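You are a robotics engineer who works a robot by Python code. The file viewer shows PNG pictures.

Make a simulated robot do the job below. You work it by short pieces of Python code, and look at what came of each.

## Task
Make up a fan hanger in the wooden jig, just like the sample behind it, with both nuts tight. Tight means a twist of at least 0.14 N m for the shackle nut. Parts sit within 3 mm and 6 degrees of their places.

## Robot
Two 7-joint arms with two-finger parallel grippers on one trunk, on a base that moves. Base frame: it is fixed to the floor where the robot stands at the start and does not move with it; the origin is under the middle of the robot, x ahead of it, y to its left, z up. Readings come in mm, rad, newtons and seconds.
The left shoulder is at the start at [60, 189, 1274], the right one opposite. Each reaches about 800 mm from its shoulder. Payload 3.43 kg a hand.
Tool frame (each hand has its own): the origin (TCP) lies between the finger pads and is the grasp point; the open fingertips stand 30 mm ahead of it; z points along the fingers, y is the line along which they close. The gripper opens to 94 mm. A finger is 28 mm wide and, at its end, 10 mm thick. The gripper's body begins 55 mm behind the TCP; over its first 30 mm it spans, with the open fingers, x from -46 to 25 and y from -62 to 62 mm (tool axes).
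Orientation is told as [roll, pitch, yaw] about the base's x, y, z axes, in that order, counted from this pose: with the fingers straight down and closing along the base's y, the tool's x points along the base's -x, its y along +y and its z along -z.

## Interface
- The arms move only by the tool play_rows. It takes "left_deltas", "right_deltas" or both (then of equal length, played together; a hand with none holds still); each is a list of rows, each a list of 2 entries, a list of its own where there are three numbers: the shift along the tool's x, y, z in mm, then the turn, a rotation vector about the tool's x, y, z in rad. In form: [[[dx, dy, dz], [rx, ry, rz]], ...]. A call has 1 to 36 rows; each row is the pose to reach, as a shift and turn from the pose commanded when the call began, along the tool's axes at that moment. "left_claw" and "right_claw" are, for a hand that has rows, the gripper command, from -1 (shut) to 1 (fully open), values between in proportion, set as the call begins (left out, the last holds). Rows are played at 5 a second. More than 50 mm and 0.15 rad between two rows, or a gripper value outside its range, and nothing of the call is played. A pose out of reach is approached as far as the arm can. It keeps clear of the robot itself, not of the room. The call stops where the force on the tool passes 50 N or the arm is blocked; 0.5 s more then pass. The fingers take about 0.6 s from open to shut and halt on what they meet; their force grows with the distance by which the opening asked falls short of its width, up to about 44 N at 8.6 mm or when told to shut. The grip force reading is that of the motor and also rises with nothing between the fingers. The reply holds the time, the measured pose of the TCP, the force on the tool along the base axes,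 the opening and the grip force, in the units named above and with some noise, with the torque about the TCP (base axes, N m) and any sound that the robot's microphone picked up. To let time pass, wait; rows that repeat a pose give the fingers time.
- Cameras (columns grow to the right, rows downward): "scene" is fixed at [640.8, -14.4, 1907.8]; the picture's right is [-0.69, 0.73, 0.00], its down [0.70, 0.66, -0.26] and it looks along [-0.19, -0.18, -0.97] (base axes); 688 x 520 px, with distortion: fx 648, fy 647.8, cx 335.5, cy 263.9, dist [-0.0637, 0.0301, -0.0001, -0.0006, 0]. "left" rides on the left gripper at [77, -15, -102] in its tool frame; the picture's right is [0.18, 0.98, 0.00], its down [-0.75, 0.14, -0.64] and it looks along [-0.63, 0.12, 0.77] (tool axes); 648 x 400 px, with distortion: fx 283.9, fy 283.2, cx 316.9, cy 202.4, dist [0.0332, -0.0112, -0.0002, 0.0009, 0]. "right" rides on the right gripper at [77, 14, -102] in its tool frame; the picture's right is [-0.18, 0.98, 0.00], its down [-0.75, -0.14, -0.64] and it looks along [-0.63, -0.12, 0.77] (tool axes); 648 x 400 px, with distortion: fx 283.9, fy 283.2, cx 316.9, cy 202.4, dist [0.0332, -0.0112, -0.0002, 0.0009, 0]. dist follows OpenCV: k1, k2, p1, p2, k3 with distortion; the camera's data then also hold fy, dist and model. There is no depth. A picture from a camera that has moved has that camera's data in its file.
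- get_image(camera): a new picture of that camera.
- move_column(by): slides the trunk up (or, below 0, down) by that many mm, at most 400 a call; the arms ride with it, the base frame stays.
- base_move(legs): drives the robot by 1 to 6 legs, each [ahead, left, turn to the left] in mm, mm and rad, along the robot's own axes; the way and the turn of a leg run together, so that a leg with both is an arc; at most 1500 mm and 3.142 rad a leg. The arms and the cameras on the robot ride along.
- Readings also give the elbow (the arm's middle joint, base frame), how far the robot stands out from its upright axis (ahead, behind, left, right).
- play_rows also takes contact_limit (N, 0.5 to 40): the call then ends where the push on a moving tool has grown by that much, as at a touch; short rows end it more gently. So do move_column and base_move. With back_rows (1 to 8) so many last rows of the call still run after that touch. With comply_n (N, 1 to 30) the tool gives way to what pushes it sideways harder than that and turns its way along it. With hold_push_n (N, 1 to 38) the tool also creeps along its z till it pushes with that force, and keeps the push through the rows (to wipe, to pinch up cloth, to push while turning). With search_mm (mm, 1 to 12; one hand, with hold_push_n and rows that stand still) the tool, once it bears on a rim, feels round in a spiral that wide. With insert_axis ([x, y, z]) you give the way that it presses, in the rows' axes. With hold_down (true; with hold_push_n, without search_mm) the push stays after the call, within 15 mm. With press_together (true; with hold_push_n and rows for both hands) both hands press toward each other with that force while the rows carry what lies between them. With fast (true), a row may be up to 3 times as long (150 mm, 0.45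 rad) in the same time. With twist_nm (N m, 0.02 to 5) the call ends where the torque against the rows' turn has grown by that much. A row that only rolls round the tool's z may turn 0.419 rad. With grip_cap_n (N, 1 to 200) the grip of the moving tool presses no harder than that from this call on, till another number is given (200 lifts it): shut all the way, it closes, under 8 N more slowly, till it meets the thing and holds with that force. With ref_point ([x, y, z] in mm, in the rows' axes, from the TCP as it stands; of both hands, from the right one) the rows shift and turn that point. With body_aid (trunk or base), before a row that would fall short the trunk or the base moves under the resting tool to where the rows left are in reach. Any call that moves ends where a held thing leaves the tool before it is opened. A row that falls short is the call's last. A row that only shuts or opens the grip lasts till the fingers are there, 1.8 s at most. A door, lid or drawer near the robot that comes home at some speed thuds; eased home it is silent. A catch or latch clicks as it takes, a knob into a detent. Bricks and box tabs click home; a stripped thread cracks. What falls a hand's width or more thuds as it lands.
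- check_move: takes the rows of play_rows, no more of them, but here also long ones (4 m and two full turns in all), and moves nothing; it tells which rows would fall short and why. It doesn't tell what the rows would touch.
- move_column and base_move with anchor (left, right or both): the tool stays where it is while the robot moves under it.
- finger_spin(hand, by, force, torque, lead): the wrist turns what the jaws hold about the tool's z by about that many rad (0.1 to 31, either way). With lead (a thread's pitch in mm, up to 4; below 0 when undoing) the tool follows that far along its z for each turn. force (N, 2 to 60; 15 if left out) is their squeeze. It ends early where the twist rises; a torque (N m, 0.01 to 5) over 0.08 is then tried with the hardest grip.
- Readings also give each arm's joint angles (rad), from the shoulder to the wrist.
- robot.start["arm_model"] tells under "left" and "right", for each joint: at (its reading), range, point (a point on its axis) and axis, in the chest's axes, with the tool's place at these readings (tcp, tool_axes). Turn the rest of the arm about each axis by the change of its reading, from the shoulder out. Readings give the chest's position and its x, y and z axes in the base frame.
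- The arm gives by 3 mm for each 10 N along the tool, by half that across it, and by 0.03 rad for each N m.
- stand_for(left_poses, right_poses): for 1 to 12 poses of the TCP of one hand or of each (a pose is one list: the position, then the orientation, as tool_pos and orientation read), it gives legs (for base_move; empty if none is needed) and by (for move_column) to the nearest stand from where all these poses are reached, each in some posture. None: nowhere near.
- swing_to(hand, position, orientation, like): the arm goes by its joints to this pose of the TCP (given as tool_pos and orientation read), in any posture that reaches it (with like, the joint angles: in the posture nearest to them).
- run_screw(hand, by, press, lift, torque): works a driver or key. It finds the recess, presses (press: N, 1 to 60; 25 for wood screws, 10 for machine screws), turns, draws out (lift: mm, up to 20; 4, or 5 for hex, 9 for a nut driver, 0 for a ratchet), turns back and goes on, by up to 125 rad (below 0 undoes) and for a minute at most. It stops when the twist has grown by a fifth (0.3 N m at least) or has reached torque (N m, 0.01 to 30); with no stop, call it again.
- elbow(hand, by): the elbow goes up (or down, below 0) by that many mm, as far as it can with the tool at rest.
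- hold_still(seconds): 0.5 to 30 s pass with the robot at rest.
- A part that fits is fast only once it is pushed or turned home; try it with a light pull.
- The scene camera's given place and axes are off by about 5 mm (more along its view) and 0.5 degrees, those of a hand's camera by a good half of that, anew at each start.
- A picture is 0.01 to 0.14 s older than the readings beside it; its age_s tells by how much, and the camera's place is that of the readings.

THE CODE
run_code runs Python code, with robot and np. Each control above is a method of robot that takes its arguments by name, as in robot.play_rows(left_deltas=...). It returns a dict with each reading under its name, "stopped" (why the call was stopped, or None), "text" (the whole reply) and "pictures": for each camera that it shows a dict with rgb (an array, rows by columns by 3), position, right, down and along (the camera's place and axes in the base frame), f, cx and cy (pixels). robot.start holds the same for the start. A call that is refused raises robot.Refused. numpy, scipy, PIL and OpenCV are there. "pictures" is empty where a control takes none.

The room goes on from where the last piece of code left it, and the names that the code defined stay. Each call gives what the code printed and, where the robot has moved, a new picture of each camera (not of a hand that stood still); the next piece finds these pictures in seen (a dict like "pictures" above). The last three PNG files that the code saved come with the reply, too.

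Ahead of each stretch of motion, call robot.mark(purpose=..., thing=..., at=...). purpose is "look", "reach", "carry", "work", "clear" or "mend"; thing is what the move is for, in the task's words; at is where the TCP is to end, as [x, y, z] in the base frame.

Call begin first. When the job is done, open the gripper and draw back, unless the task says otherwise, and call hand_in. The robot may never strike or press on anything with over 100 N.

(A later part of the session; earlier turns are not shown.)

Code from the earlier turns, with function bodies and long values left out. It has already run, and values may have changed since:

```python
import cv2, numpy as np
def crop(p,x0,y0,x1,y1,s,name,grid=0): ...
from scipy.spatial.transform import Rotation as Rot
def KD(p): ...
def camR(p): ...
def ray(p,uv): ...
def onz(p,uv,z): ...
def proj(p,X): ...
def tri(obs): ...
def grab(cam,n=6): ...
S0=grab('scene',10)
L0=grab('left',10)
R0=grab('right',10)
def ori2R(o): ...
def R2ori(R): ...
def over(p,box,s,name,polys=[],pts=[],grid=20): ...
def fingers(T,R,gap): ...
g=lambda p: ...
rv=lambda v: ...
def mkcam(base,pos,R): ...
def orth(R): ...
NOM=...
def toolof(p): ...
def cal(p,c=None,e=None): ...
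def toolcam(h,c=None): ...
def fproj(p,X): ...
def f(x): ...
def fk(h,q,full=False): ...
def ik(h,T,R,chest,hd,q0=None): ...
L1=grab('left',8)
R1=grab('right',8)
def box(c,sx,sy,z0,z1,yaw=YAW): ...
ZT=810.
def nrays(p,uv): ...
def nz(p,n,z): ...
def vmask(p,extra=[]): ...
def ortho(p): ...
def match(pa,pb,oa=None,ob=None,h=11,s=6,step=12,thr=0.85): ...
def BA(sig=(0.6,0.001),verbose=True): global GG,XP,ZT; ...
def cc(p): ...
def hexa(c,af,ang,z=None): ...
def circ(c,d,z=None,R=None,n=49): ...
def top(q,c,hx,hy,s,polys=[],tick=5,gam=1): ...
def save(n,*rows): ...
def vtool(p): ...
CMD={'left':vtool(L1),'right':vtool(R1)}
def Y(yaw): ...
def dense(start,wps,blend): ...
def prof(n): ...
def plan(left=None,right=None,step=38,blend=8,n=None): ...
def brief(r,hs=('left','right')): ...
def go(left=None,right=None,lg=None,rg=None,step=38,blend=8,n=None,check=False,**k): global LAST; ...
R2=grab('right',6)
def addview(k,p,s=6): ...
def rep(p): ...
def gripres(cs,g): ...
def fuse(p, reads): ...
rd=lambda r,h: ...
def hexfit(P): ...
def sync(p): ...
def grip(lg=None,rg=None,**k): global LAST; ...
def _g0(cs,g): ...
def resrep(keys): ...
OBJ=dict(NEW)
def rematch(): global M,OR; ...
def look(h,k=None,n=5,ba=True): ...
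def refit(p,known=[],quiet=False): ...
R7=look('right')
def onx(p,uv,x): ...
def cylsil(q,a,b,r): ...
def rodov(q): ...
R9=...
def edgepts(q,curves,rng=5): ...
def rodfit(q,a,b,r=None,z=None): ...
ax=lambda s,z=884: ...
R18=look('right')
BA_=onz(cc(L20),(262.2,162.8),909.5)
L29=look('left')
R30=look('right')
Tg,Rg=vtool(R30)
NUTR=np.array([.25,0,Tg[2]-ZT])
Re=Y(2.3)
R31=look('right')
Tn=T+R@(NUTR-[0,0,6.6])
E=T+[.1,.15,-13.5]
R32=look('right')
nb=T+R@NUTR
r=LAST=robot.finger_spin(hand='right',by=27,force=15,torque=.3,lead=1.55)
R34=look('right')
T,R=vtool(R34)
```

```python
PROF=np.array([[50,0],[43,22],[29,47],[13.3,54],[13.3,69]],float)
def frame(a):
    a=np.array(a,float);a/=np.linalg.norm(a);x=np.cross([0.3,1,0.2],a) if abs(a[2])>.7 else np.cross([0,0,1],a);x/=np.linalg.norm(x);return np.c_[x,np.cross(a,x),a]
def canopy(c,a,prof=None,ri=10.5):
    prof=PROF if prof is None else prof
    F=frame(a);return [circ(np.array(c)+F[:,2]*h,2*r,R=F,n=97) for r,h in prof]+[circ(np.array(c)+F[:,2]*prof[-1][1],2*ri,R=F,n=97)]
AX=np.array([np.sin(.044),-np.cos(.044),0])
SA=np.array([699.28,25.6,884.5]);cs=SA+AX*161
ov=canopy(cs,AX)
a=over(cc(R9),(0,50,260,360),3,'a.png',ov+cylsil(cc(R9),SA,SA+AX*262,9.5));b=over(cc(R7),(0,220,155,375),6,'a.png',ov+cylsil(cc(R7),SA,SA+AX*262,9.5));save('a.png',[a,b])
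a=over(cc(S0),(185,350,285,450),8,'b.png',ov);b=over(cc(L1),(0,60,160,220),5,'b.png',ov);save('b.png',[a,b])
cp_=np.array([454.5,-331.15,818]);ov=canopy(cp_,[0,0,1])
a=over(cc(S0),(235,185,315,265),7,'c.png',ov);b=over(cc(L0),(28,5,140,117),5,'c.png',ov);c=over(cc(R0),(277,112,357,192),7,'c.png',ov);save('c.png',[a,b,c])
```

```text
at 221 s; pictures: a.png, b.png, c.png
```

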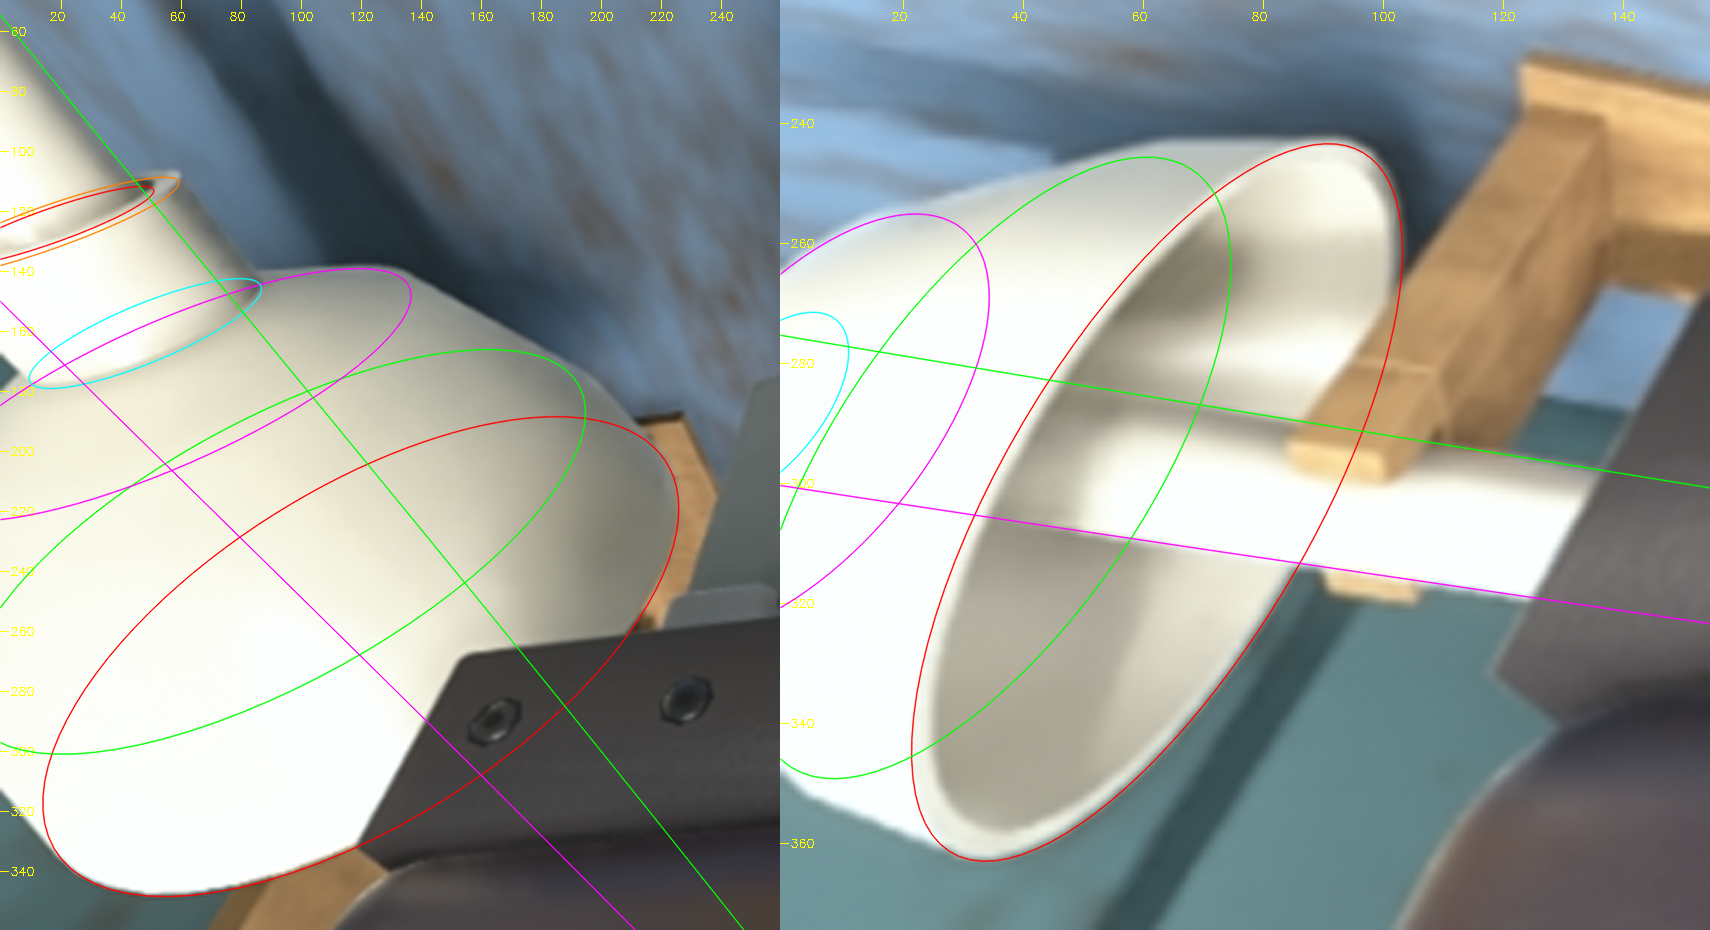

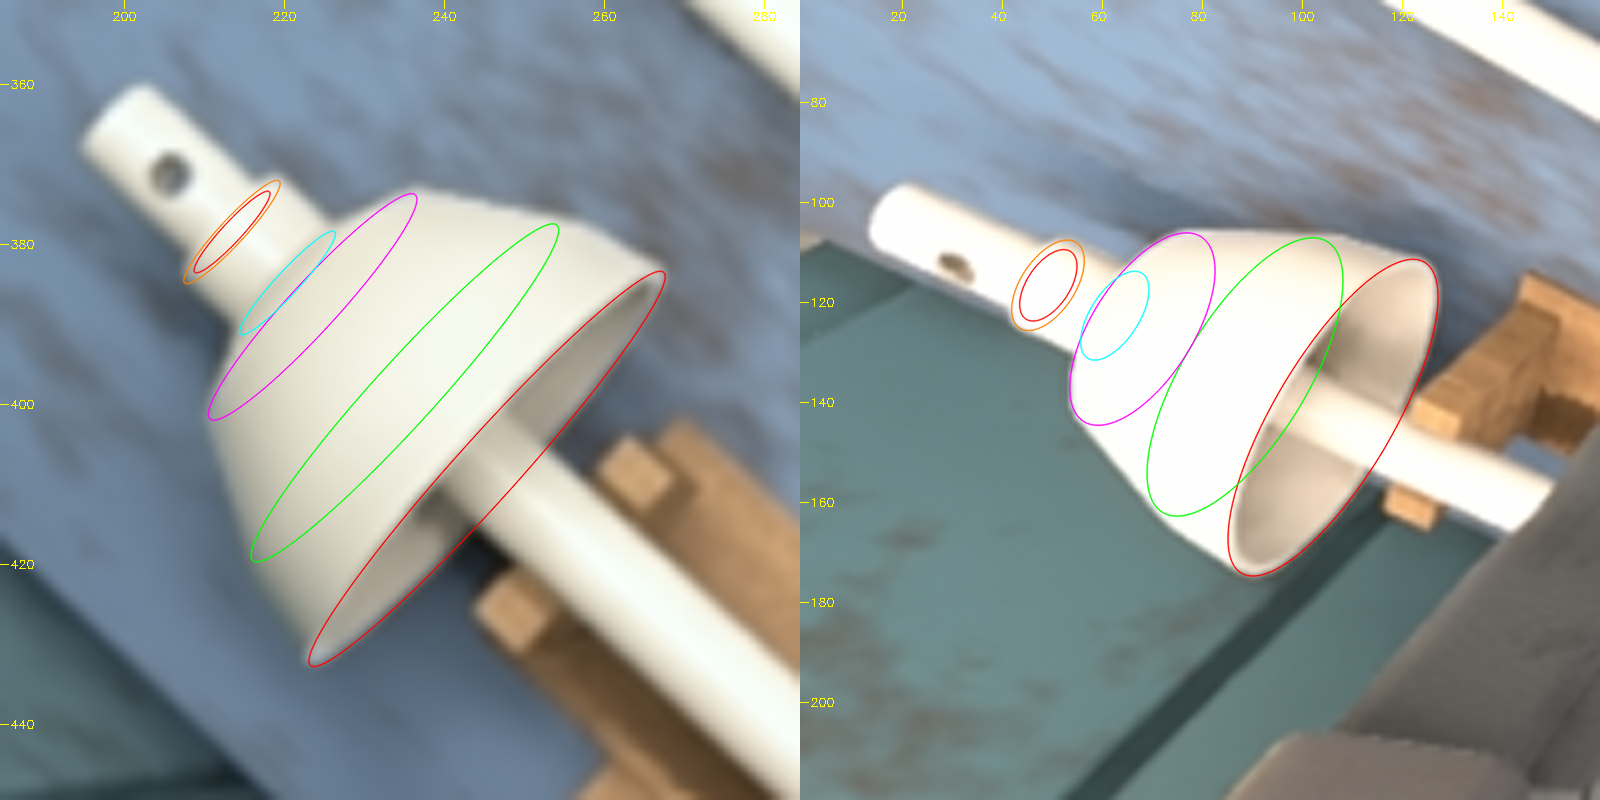

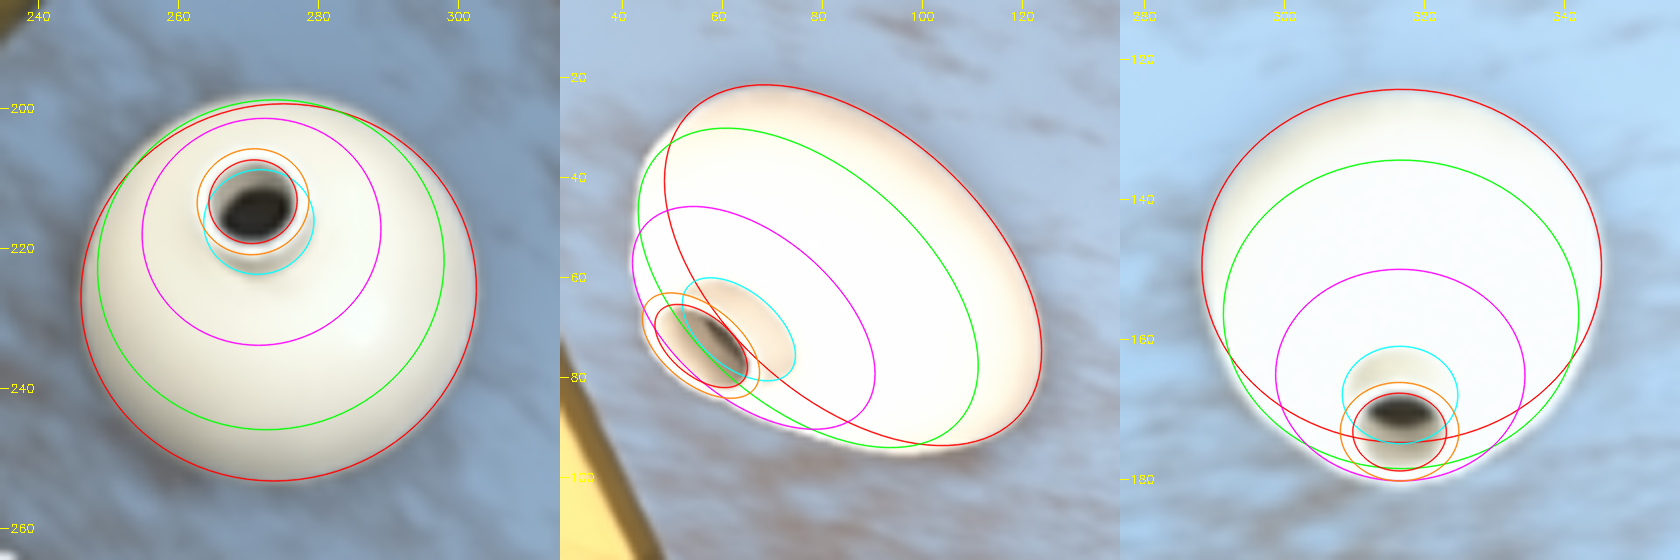

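```python
PROF=np.array([[50,0],[44,22],[29.5,47.5],[13.3,54],[13.3,69.3]],float)
print('red thing',tri([(cc(S0),(123,239)),(cc(R1),(127,116)),(cc(R2),(66,195))]))
print('yellow corner',tri([(cc(S0),(95,329)),(cc(R18),(220,117))]),tri([(cc(S0),(270,150)),(cc(R0),(237,101.5))]))
print('plate corner',tri([(cc(S0),(121.5,195)),(cc(R1),(66,56))]))
for uv in[(213,153),(180,140),(146,160),(115,130)]:print(uv,onz(cc(S0),uv,850))
S34=grab('scene',8)
A0=np.array([484.0,16.55,884.5])
A,B=rodfit(cc(S34),A0+AX*155,A0+AX*258,z=884.5)
A2,B2=rodfit(cc(S0),SA+AX*25,SA+AX*125,z=884.5)
Rz=rv([0,0,.044]);al=np.radians(35)
Rpick=Rz@rv([-al,0,0])@Y(np.pi/2);print(Rpick)
tip=cp_+Rz@np.array([0,7-14*np.cos(al),54.5+14*np.sin(al)]);Tpick=tip-31*Rpick[:,2];print(Tpick)
NT=Rpick.T@(cp_+[0,0,69.3]-Tpick);AT=Rpick.T@[0,0,1.];print(NT,AT)
def cpose(N,phi):
    R=Rz@rv([np.radians(phi),0,0])@Rz.T@Rpick;return np.array(N,float)-R@NT,R
CMD['right']=vtool(R34);T,R=CMD['right']
w1=[(T+[0,0,30],R),(Tpick+[8,90,65],Rpick),(Tpick+[0,6,24],Rpick)]
w2=[cpose([455,-333,910],3),cpose([470,-342,930],35),cpose([495,-338,915],80),cpose([498.5,-315,895],90),cpose(A0+AX*302,90),cpose(A0+AX*287,90)]
T0,R0_=CMD['right']
seq=w1+[(Tpick,Rpick)]+w2+[cpose(A0+AX*230.5,90)]
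print(robot.check_move(right_deltas=[[(R0_.T@(np.array(t)-T0)).tolist(),Rot.from_matrix(R0_.T@r_).as_rotvec().tolist()] for t,r_ in seq])['text'])
q=np.array(LAST['right_joint angles'])
for t,r_ in seq:
    q,e,mg=ik('right',t,r_,np.array(LAST['chest position']),.45,q);print(t,'cam',t+r_@NOM['right'][0],q,round(e,1))
```

```text
red thing (array([ 655.91, -498.21,  839.83]), [array([0.1, 0.3]), array([0.4, 0.1]), array([-1.7, -0.3])])
yellow corner (array([ 798.68, -425.87,  815.89]), [array([-1.1,  0.1]), array([ 3.3, -0.3])]) (array([ 352.38, -444.83,  801.2 ]), [array([0.6, 0.5]), array([-0.8,  0.3])])
plate corner (array([ 603.13, -569.54,  822.69]), [array([0.2, 0.3]), array([-0.7, -0.3])])
(213, 153) [ 438.51 -496.84  850.  ]
(180, 140) [ 461.74 -558.2   850.  ]
(146, 160) [ 529.66 -573.98  850.  ]
(115, 130) [ 529.05 -658.59  850.  ]
rod [ 491.14 -138.3   884.5 ] [ 495.47 -241.2   884.5 ] r 9.24 yaw 0.0421 pitch 0.0000 n 60 rms 6.84
rod [700.33   0.62 884.5 ] [704.27 -99.28 884.5 ] r 9.26 yaw 0.0394 pitch 0.0000 n 60 rms 0.51
[[ 0.04 -1.    0.03]
 [-0.82 -0.04 -0.57]
 [ 0.57 -0.   -0.82]]
[ 453.91 -317.85  905.92]
[ 0.22  0.   22.89] [ 0.57 -0.   -0.82]
every row is in reach
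[484.    16.55 961.55] cam [ 472.48  -60.89 1063.54] [-0.45  0.65  0.33  1.85 -0.01  0.32 -0.71] 0.0
[ 461.91 -227.85  970.92] cam [ 447.74 -233.33 1098.59] [-0.22  0.45  0.65  2.06 -0.98  0.6   0.03] 0.0
[ 453.91 -311.85  929.92] cam [ 439.74 -317.33 1057.59] [ 0.08  0.4   0.98  1.96 -1.53  0.58  0.34] 0.0
[ 453.91 -317.85  905.92] cam [ 439.74 -323.33 1033.59] [ 0.11  0.46  1.04  1.87 -1.62  0.58  0.41] 0.0
[ 454.46 -320.69  929.29] cam [ 440.58 -332.84 1056.54] [ 0.17  0.35  1.02  1.96 -1.63  0.54  0.35] 0.0
[ 469.99 -341.78  952.89] cam [ 459.   -419.54 1054.69] [ 0.78  0.23  0.84  2.08 -0.94 -0.   -1.  ] 0.0
[ 495.71 -354.01  931.34] cam [ 486.89 -481.1   948.74] [ 1.2   0.94  0.27  1.88 -2.4  -0.82  0.05] 0.0
[ 499.32 -333.61  908.31] cam [ 490.55 -461.79  903.46] [ 1.2   1.12  0.23  1.78 -2.37 -0.97  0.01] 0.0
[ 498.1  -303.76  897.81] cam [ 489.33 -431.94  892.96] [ 1.14  1.14  0.26  1.82 -2.26 -0.91 -0.07] 0.0
[ 497.44 -288.78  897.81] cam [ 488.67 -416.96  892.96] [ 1.1   1.12  0.29  1.84 -2.2  -0.9  -0.1 ] 0.0
[ 494.96 -232.33  897.81] cam [ 486.19 -360.51  892.96] [ 0.94  1.04  0.44  1.86 -1.97 -0.87 -0.22] 0.0
at 221 s; pictures: scene
```

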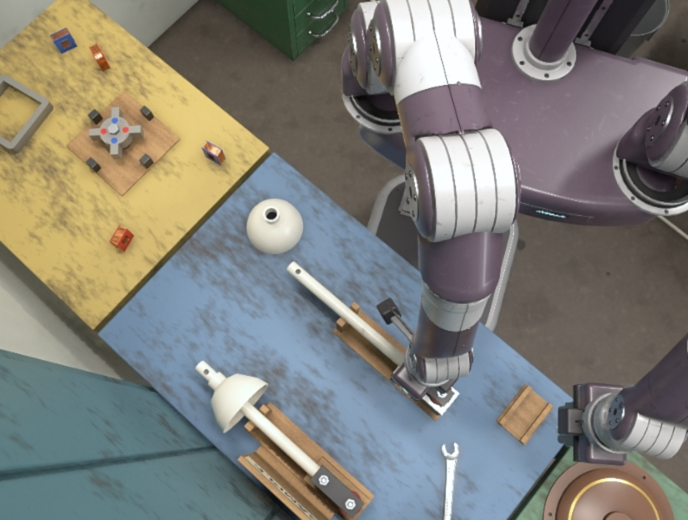

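```python
robot.mark(purpose='reach',thing='canopy',at=w1[-1][0].tolist())
r=go(right=w1,rg=42,step=34,blend=9)
R35=look('right');T,R=vtool(R35)
over(cc(R35),(220,30,420,230),5,'a.png',canopy(cp_,[0,0,1]))
save('b.png',[top(cc(R35),cp_+[0,0,69.3],18,18,20,canopy(cp_,[0,0,1])[4:],tick=2,gam=2)])
```

```text
t 223.7 stopped: None
right [452.0, -314.8, 929.7] [-0.001, 0.607, 1.607] F [-0.8, 0.2, 0.3] M [-0.02, 0.03, 0.05] gap 42.1 grip 0.0 q [0.082, 0.194, 1.225, 1.812, -1.37, 0.585, 0.159]
right joints allow a turn about the tool's z of: [1.047, -3.665]
trunk travel left (down, up): [-798.0, 192.0]
n 206 rms 0.35
right cam [ 451.43 -313.8   929.53] [  -0.82  607.68 1607.03]
right vis [ 452.49 -312.65  929.81] [  -2.06  608.13 1606.73]
right cmd [ 453.91 -311.85  929.92] [  -0.    610.87 1614.8 ]
at 224 s; pictures: scene, right, a.png, b.png
```

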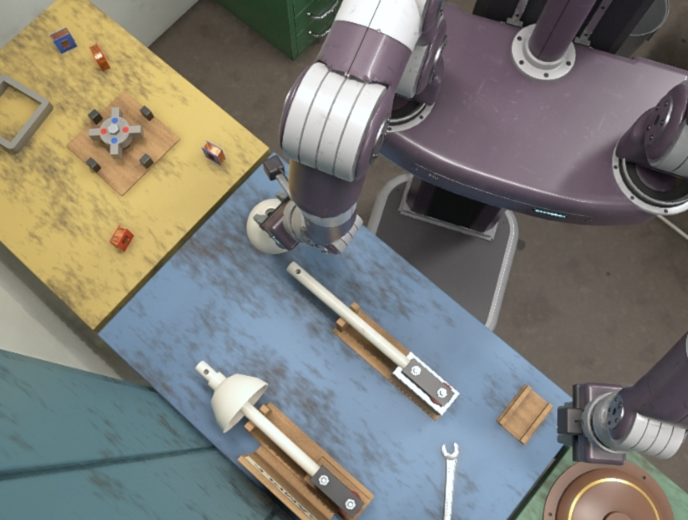

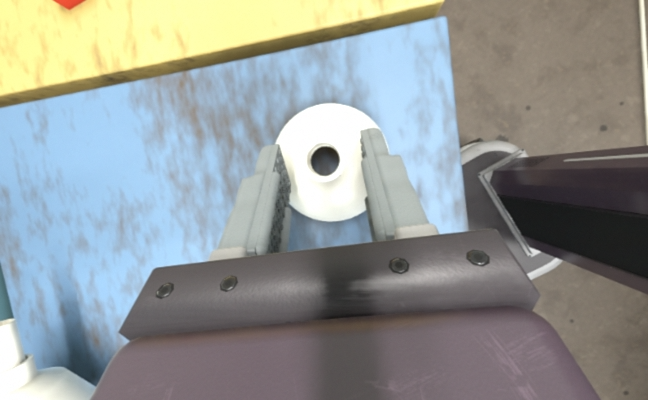

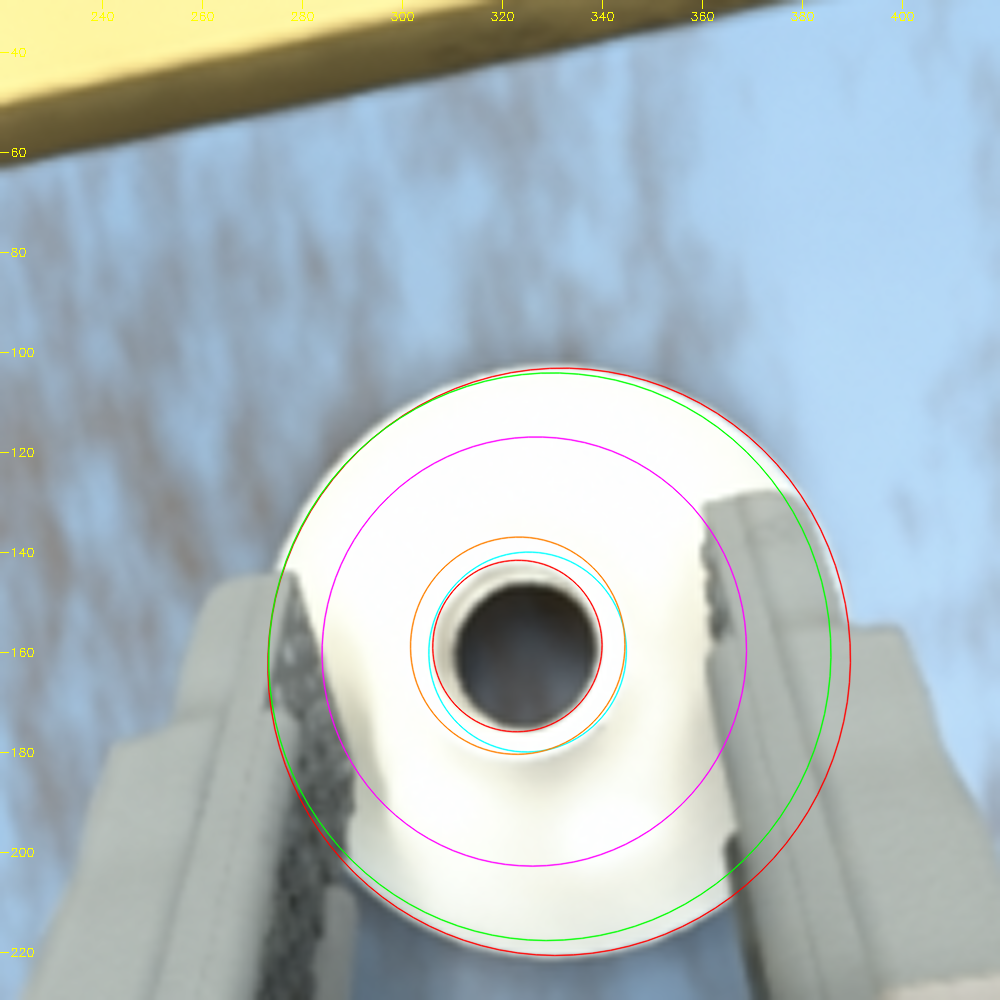

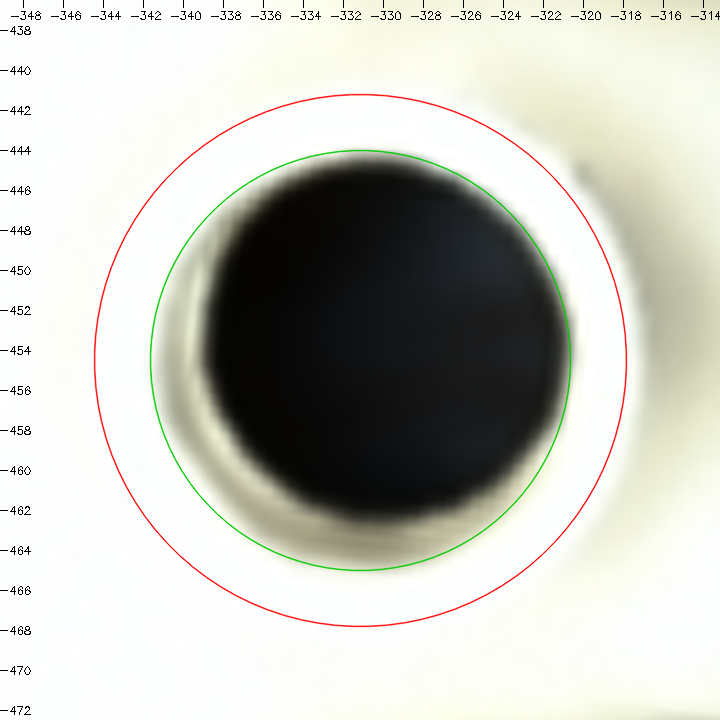

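```python
cp_=np.array([454.6,-330.9,818]);Tpick=Tpick+[.1,.25,0]
CMD['right']=(T,orth(R+CMD['right'][1]))
robot.mark(purpose='reach',thing='canopy',at=Tpick.tolist())
r=go(right=[(Tpick+[-.4,0,0],Rpick)],step=6,contact_limit=3)
R36=look('right');T,R=vtool(R36);print('neck top in tool',R.T@(cp_+[0,0,69.3]-T),NT)
if np.linalg.norm(T-Tpick)<2.8:
    CMD['right']=(T,orth(R+CMD['right'][1]))
    r=grip(rg=0,grip_cap_n=25)
    R37=look('right');Tg,Rg=vtool(R37);print('neck top in tool',Rg.T@(cp_+[0,0,69.3]-Tg))
    over(cc(R37),(230,70,420,250),5,'a.png',canopy(cp_,[0,0,1]))
    save('b.png',[top(cc(p),cp_+[0,0,69.3],16,16,20,canopy(cp_,[0,0,1])[4:],tick=2,gam=2) for p in(R36,R37)])
```

```text
t 225.3 stopped: None
right [454.2, -317.5, 905.9] [0.001, 0.611, 1.617] F [0.9, 0.3, -0.2] M [0.01, -0.03, -0.01] gap 42.1 grip 0.0 q [0.099, 0.258, 1.302, 1.702, -1.442, 0.585, 0.211]
right joints allow a turn about the tool's z of: [2.967, -3.84]
trunk travel left (down, up): [-798.0, 192.0]
n 155 rms 0.37
right cam [ 454.19 -317.8   905.29] [  -1.09  609.43 1615.64]
right vis [ 453.78 -316.7   905.  ] [  -1.37  610.42 1615.83]
right cmd [ 453.61 -317.6   905.92] [  -0.    610.87 1614.8 ]
neck top in tool [ 1.51 -0.15 22.66] [ 0.22  0.   22.89]
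t 226.8 stopped: None
right [454.1, -317.0, 906.1] [0.003, 0.61, 1.621] F [-0.9, 0.4, -0.9] M [-0.02, -0.02, 0.02] gap 25.5 grip 25.6 q [0.098, 0.262, 1.295, 1.703, -1.435, 0.583, 0.204]
left_mean force: [0.09, -0.22, 0.08]
right_mean force: [-0.27, 0.17, 0.3]
right joints allow a turn about the tool's z of: [2.967, -3.84]
trunk travel left (down, up): [-798.0, 192.0]
n 173 rms 0.34
right cam [ 453.32 -316.95  904.84] [   3.53  609.92 1619.49]
right vis [ 453.59 -316.13  905.27] [   2.86  610.97 1618.21]
right cmd [ 453.78 -316.7   905.  ] [  -0.68  610.64 1615.31]
neck top in tool [ 1.81 -0.38 23.2 ]
at 227 s; pictures: scene, right, a.png, b.png
```

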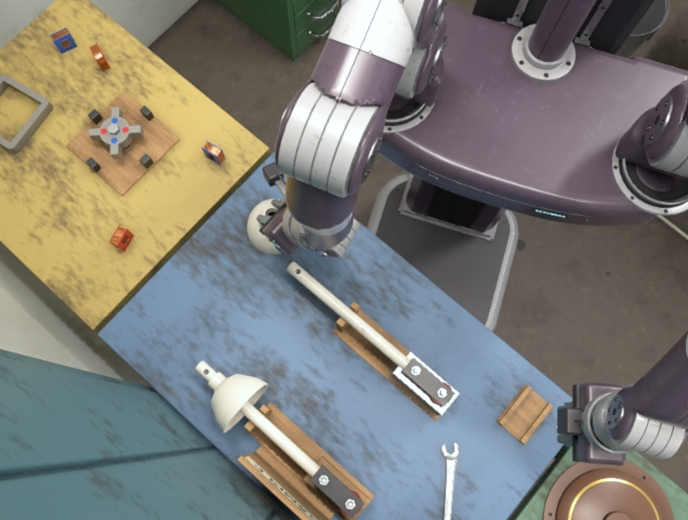

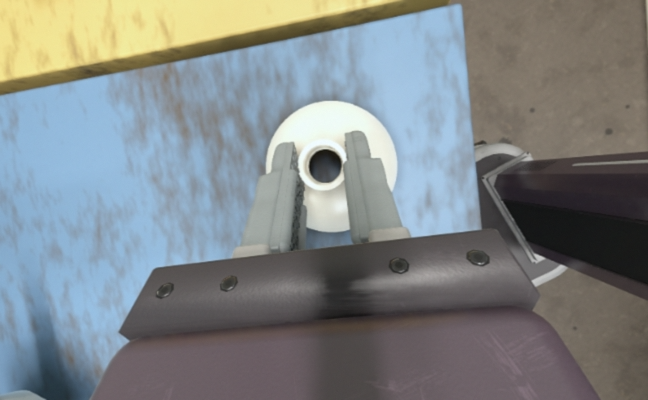

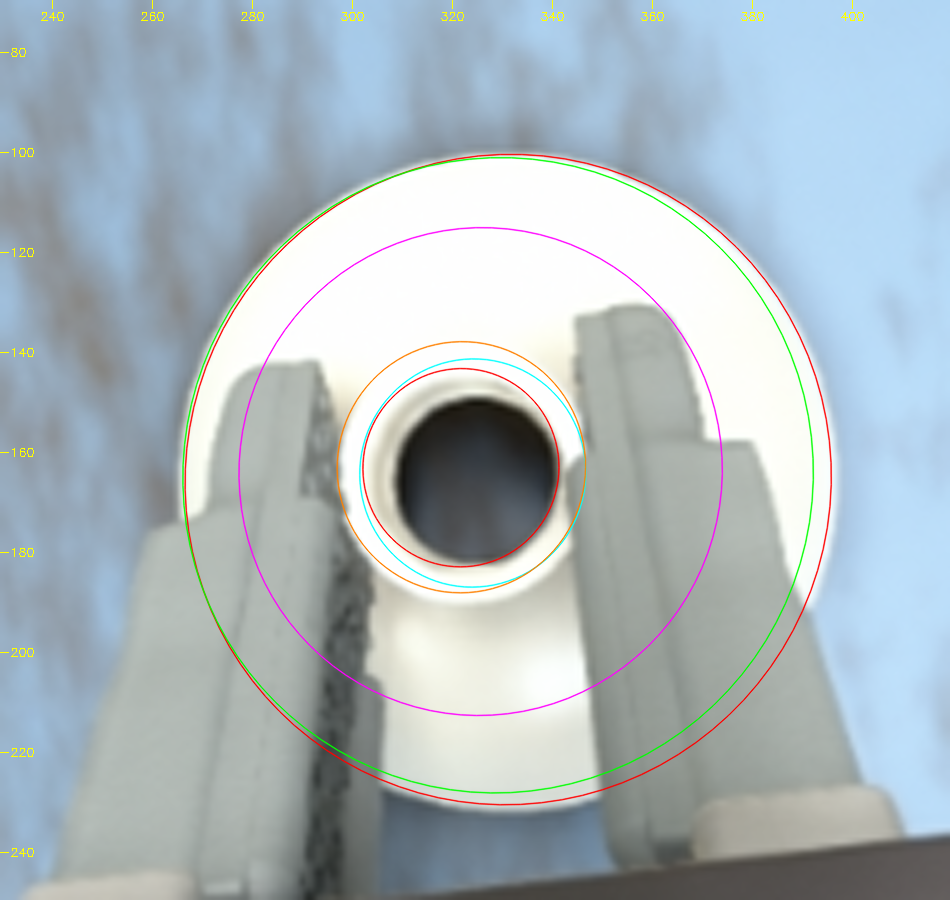

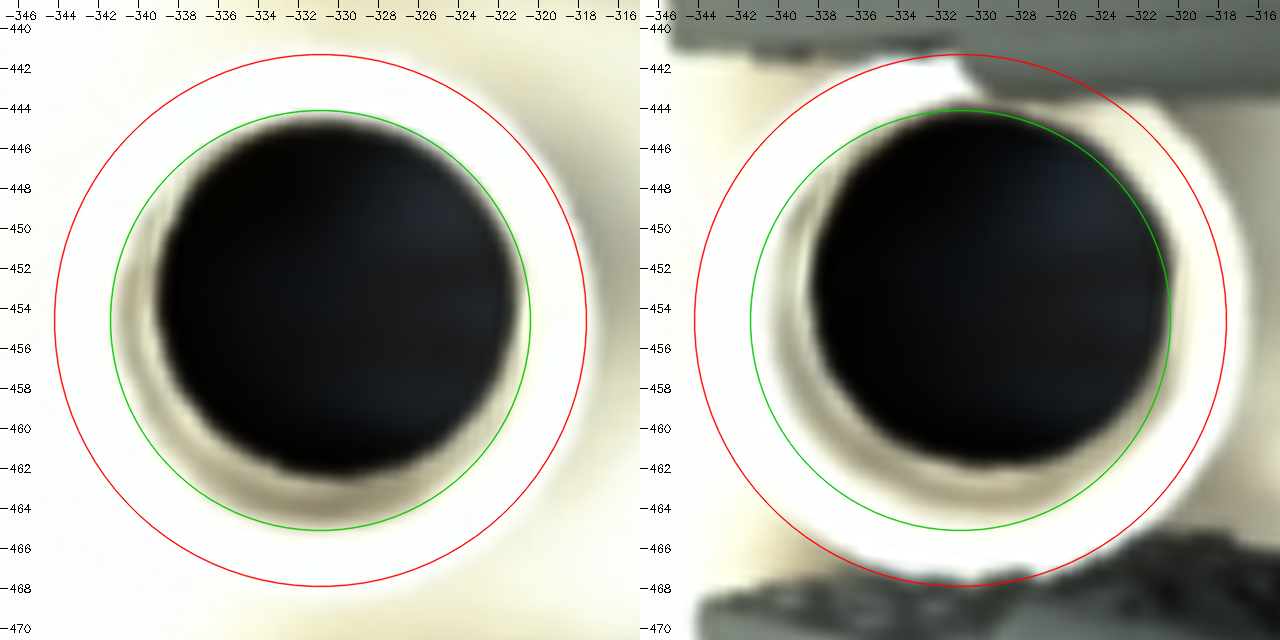

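```python
NT=Rg.T@(np.array([454.15,-330.3,887.3])-Tg);AT=Rg.T@[0,0,1.];print(NT,AT)
Rpick=Rg;AX=np.array([np.sin(.042),-np.cos(.042),0]);Rz=rv([0,0,.042]);A0=np.array([484.5,16.55,884.5])
CMD['right']=(Tg,orth(Rg+CMD['right'][1]))
w2=[cpose([455,-332,908],2),cpose([468,-340,928],35),cpose([491,-338,916],76),cpose(A0+AX*341+[0,0,7],90)]
kw=plan(right=w2,step=34,blend=7);c=robot.check_move(**kw)['text'];print(len(kw['right_deltas']),c)
if c.startswith('every row'):
    robot.mark(purpose='carry',thing='canopy, to the free end of the rod',at=w2[-1][0].tolist())
    r=go(right=w2,step=34,blend=7)
    OBJ['canopy']=box((497,-290),106,76,836,946)
    R38=look('right');T,R=vtool(R38);N=T+R@NT;a=R@AT;print('neck',N,'axis',a*1000,AX*1000)
    S38=grab('scene',4)
    ov=canopy(N-69.3*a,a)
    over(cc(R38),(230,70,420,250),5,'a.png',ov+[circ(A0+AX*263,19,R=frame(AX))])
    over(cc(S38),(210,180,340,310),6,'b.png',ov+[circ(A0+AX*263,19,R=frame(AX))])
```

```text
[ 1.3   0.05 22.85] [ 0.57  0.   -0.82]
16 every row is in reach
t 231.0 stopped: None
right [499.2, -344.0, 905.4] [-0.005, -0.959, 1.618] F [-0.4, -0.3, -0.4] M [-0.05, -0.01, -0.01] gap 25.3 grip 25.1 q [1.222, 1.152, 0.178, 1.798, -2.388, -0.967, 0.005]
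right joints allow a turn about the tool's z of: [2.967, -2.967]
trunk travel left (down, up): [-798.0, 192.0]
n 39 rms 0.56
right cam [ 499.62 -343.26  905.11] [  -5.27 -958.39 1617.95]
right vis [ 500.19 -344.76  904.64] [  -4.33 -958.09 1616.44]
right cmd [ 499.61 -342.1   905.68] [  -6.57 -959.8  1620.52]
neck [ 499.42 -326.83  890.43] axis [  39.74 -999.21    1.72] [  41.99 -999.12    0.  ]
at 231 s; pictures: scene, right, a.png, b.png
```

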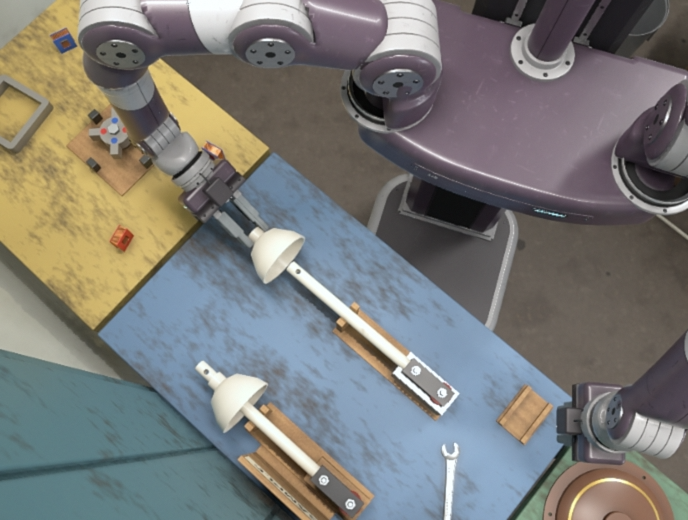

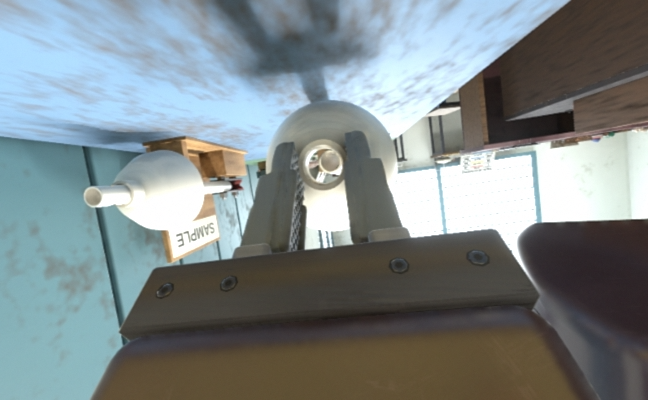

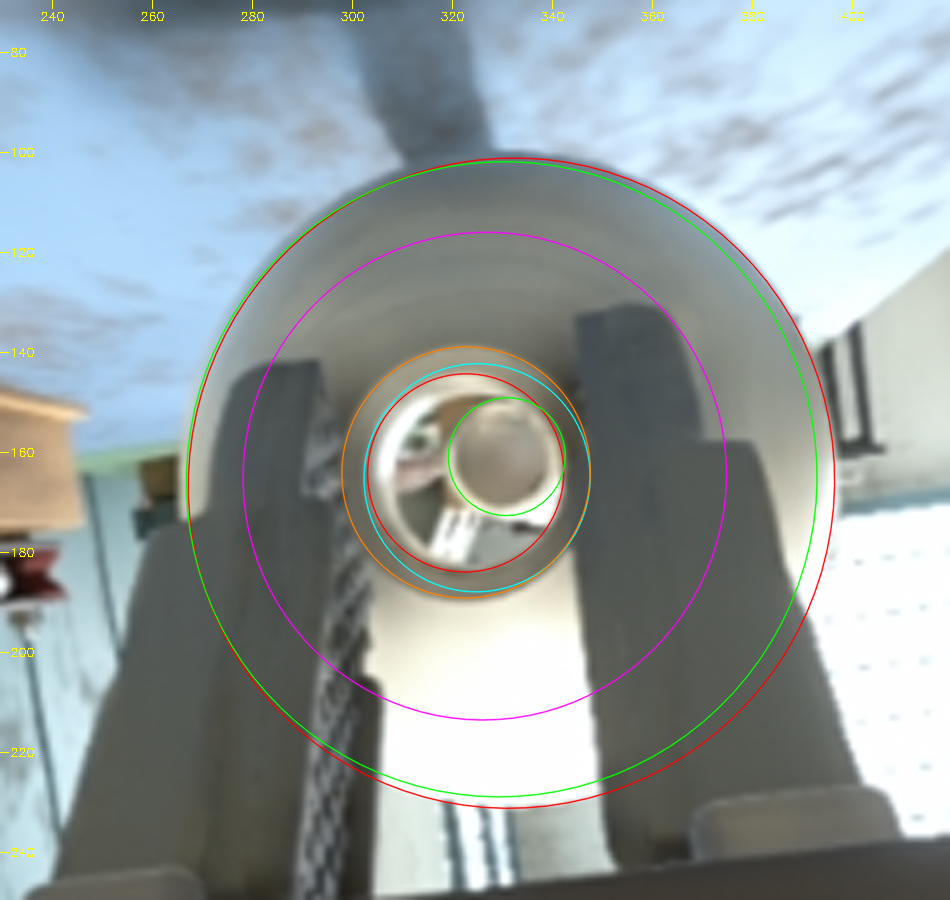

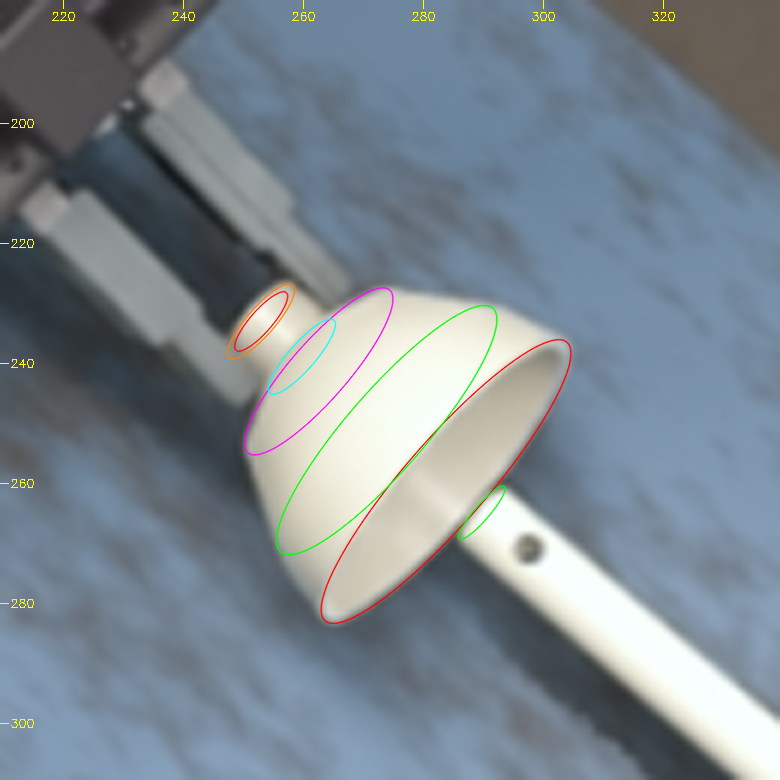

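```python
CMD['right']=(T,orth(R+CMD['right'][1]))
w=[cpose(A0+AX*312,90),cpose(A0+AX*286,90)]
robot.mark(purpose='carry',thing='canopy, onto the rod',at=cpose(A0+AX*230.5,90)[0].tolist())
r=go(right=w,step=12,blend=3)
def canlook():
    p=look('right');T,R=vtool(p);N=T+R@NT;a=R@AT;s=(N-A0)@AX;print('neck',N,'s',s,'off',N-A0-AX*s,'axis',a*1000)
    return p,T,R,N,a
OBJ['canopy']=box((495,-235),106,76,832,940)
R39,T,R,N,a=canlook()
ov=[circ(N,21,R=frame(a)),circ(A0+AX*263,19,R=frame(AX)),circ(N-17*a,21,R=frame(a)),circ(N,26.6,R=frame(a))]
save('a.png',[over(cc(R39),(295,135,355,195),12,'a.png',ov,grid=10),crop(R39,295,135,355,195,12,'a.png',10)])
```

```text
t 232.7 stopped: None
right [497.9, -285.0, 898.7] [-0.005, -0.956, 1.621] F [-0.1, 0.5, -1.5] M [-0.06, 0.02, 0.02] gap 25.3 grip 24.9 q [1.091, 1.119, 0.264, 1.883, -2.175, -0.881, -0.131]
right joints allow a turn about the tool's z of: [3.142, -2.967]
trunk travel left (down, up): [-798.0, 192.0]
n 56 rms 0.58
right cam [ 497.1  -285.36  898.36] [  -5.27 -956.93 1620.  ]
right vis [ 497.79 -286.35  898.09] [  -3.54 -957.56 1617.2 ]
right cmd [ 497.3  -287.15  898.68] [  -6.57 -959.8  1620.52]
neck [ 496.99 -268.43  883.88] s 285.2538408031148 off [ 0.52  0.02 -0.62] axis [  41.15 -999.15    2.25]
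at 233 s; pictures: scene, right, a.png
```

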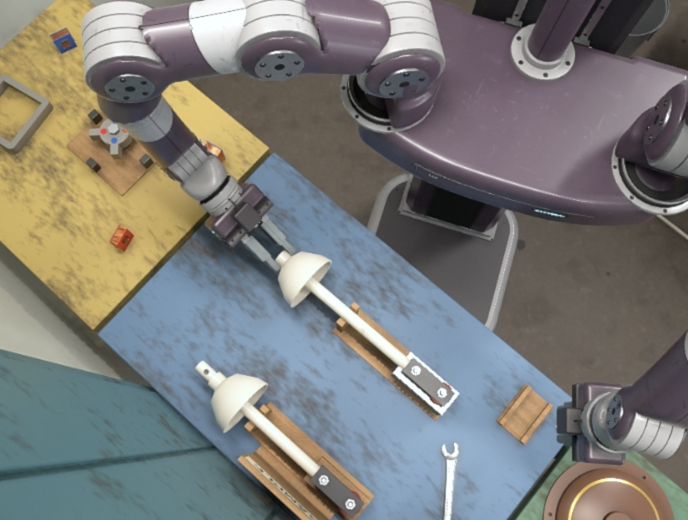

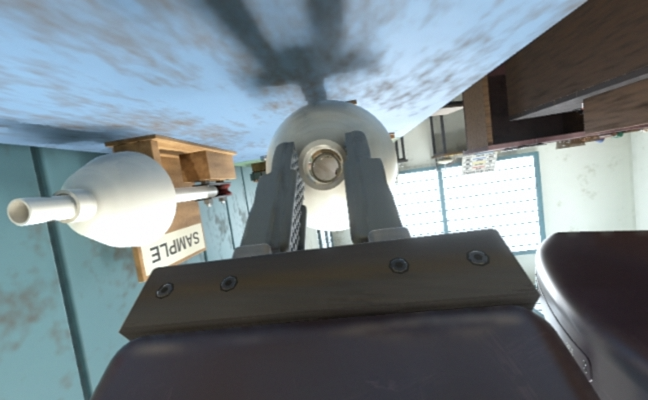

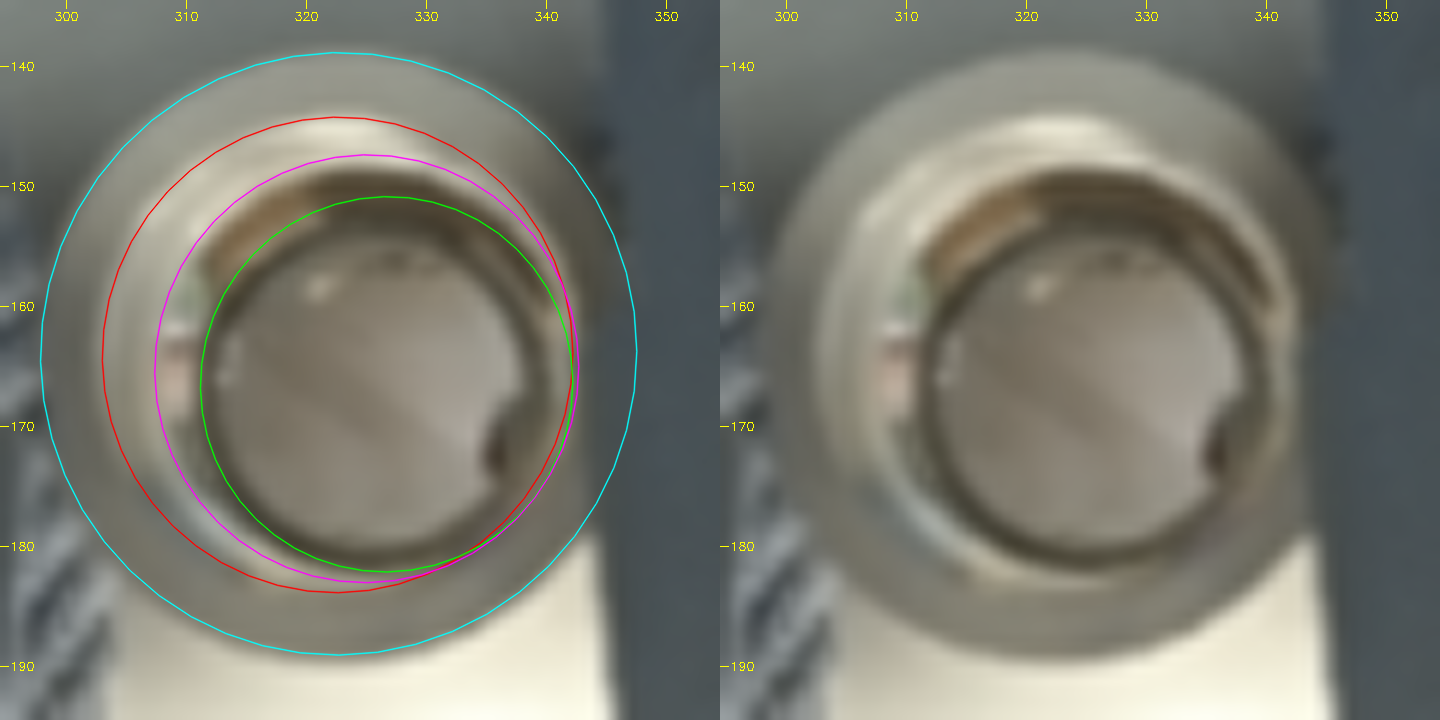

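```python
CMD['right']=(T,orth(R+CMD['right'][1]));Rc=CMD['right'][1]
d=np.array([0,0,.8])
r=go(right=[(T+d-1.5*AX,Rc),(T+d-54.6*AX,Rc)],step=4,blend=.3,contact_limit=4)
OBJ['canopy']=box((493,-180),106,76,832,940)
R40,T,R,N,a=canlook();S40=grab('scene',8)
ov=canopy(N-69.3*a,a)
save('a.png',[over(cc(R40),(285,125,365,205),9,'a.png',[circ(N,21,R=frame(a)),circ(A0+AX*263,19,R=frame(AX)),circ(N,26.6,R=frame(a))],grid=10),over(cc(S40),(265,235,385,355),6,'b.png',ov)])
```

```text
t 236.2 stopped: None
right [494.7, -231.0, 900.5] [-0.003, -0.956, 1.619] F [0.1, -0.7, -1.5] M [-0.06, 0.0, -0.02] gap 25.3 grip 25.1 q [0.937, 1.073, 0.344, 1.951, -1.936, -0.859, -0.265]
right joints allow a turn about the tool's z of: [3.316, -2.967]
trunk travel left (down, up): [-798.0, 192.0]
n 91 rms 0.49
right cam [ 494.76 -231.26  900.45] [  -4.8  -956.79 1618.98]
right vis [ 495.19 -231.92  899.92] [  -3.36 -958.22 1615.96]
right cmd [ 495.5  -231.8   898.89] [  -5.05 -958.68 1618.86]
neck [ 494.41 -213.99  885.72] s 230.74987365273185 off [0.22 0.01 1.22] axis [  40.05 -999.2     1.59]
at 236 s; pictures: scene, right, b.png, a.png
```

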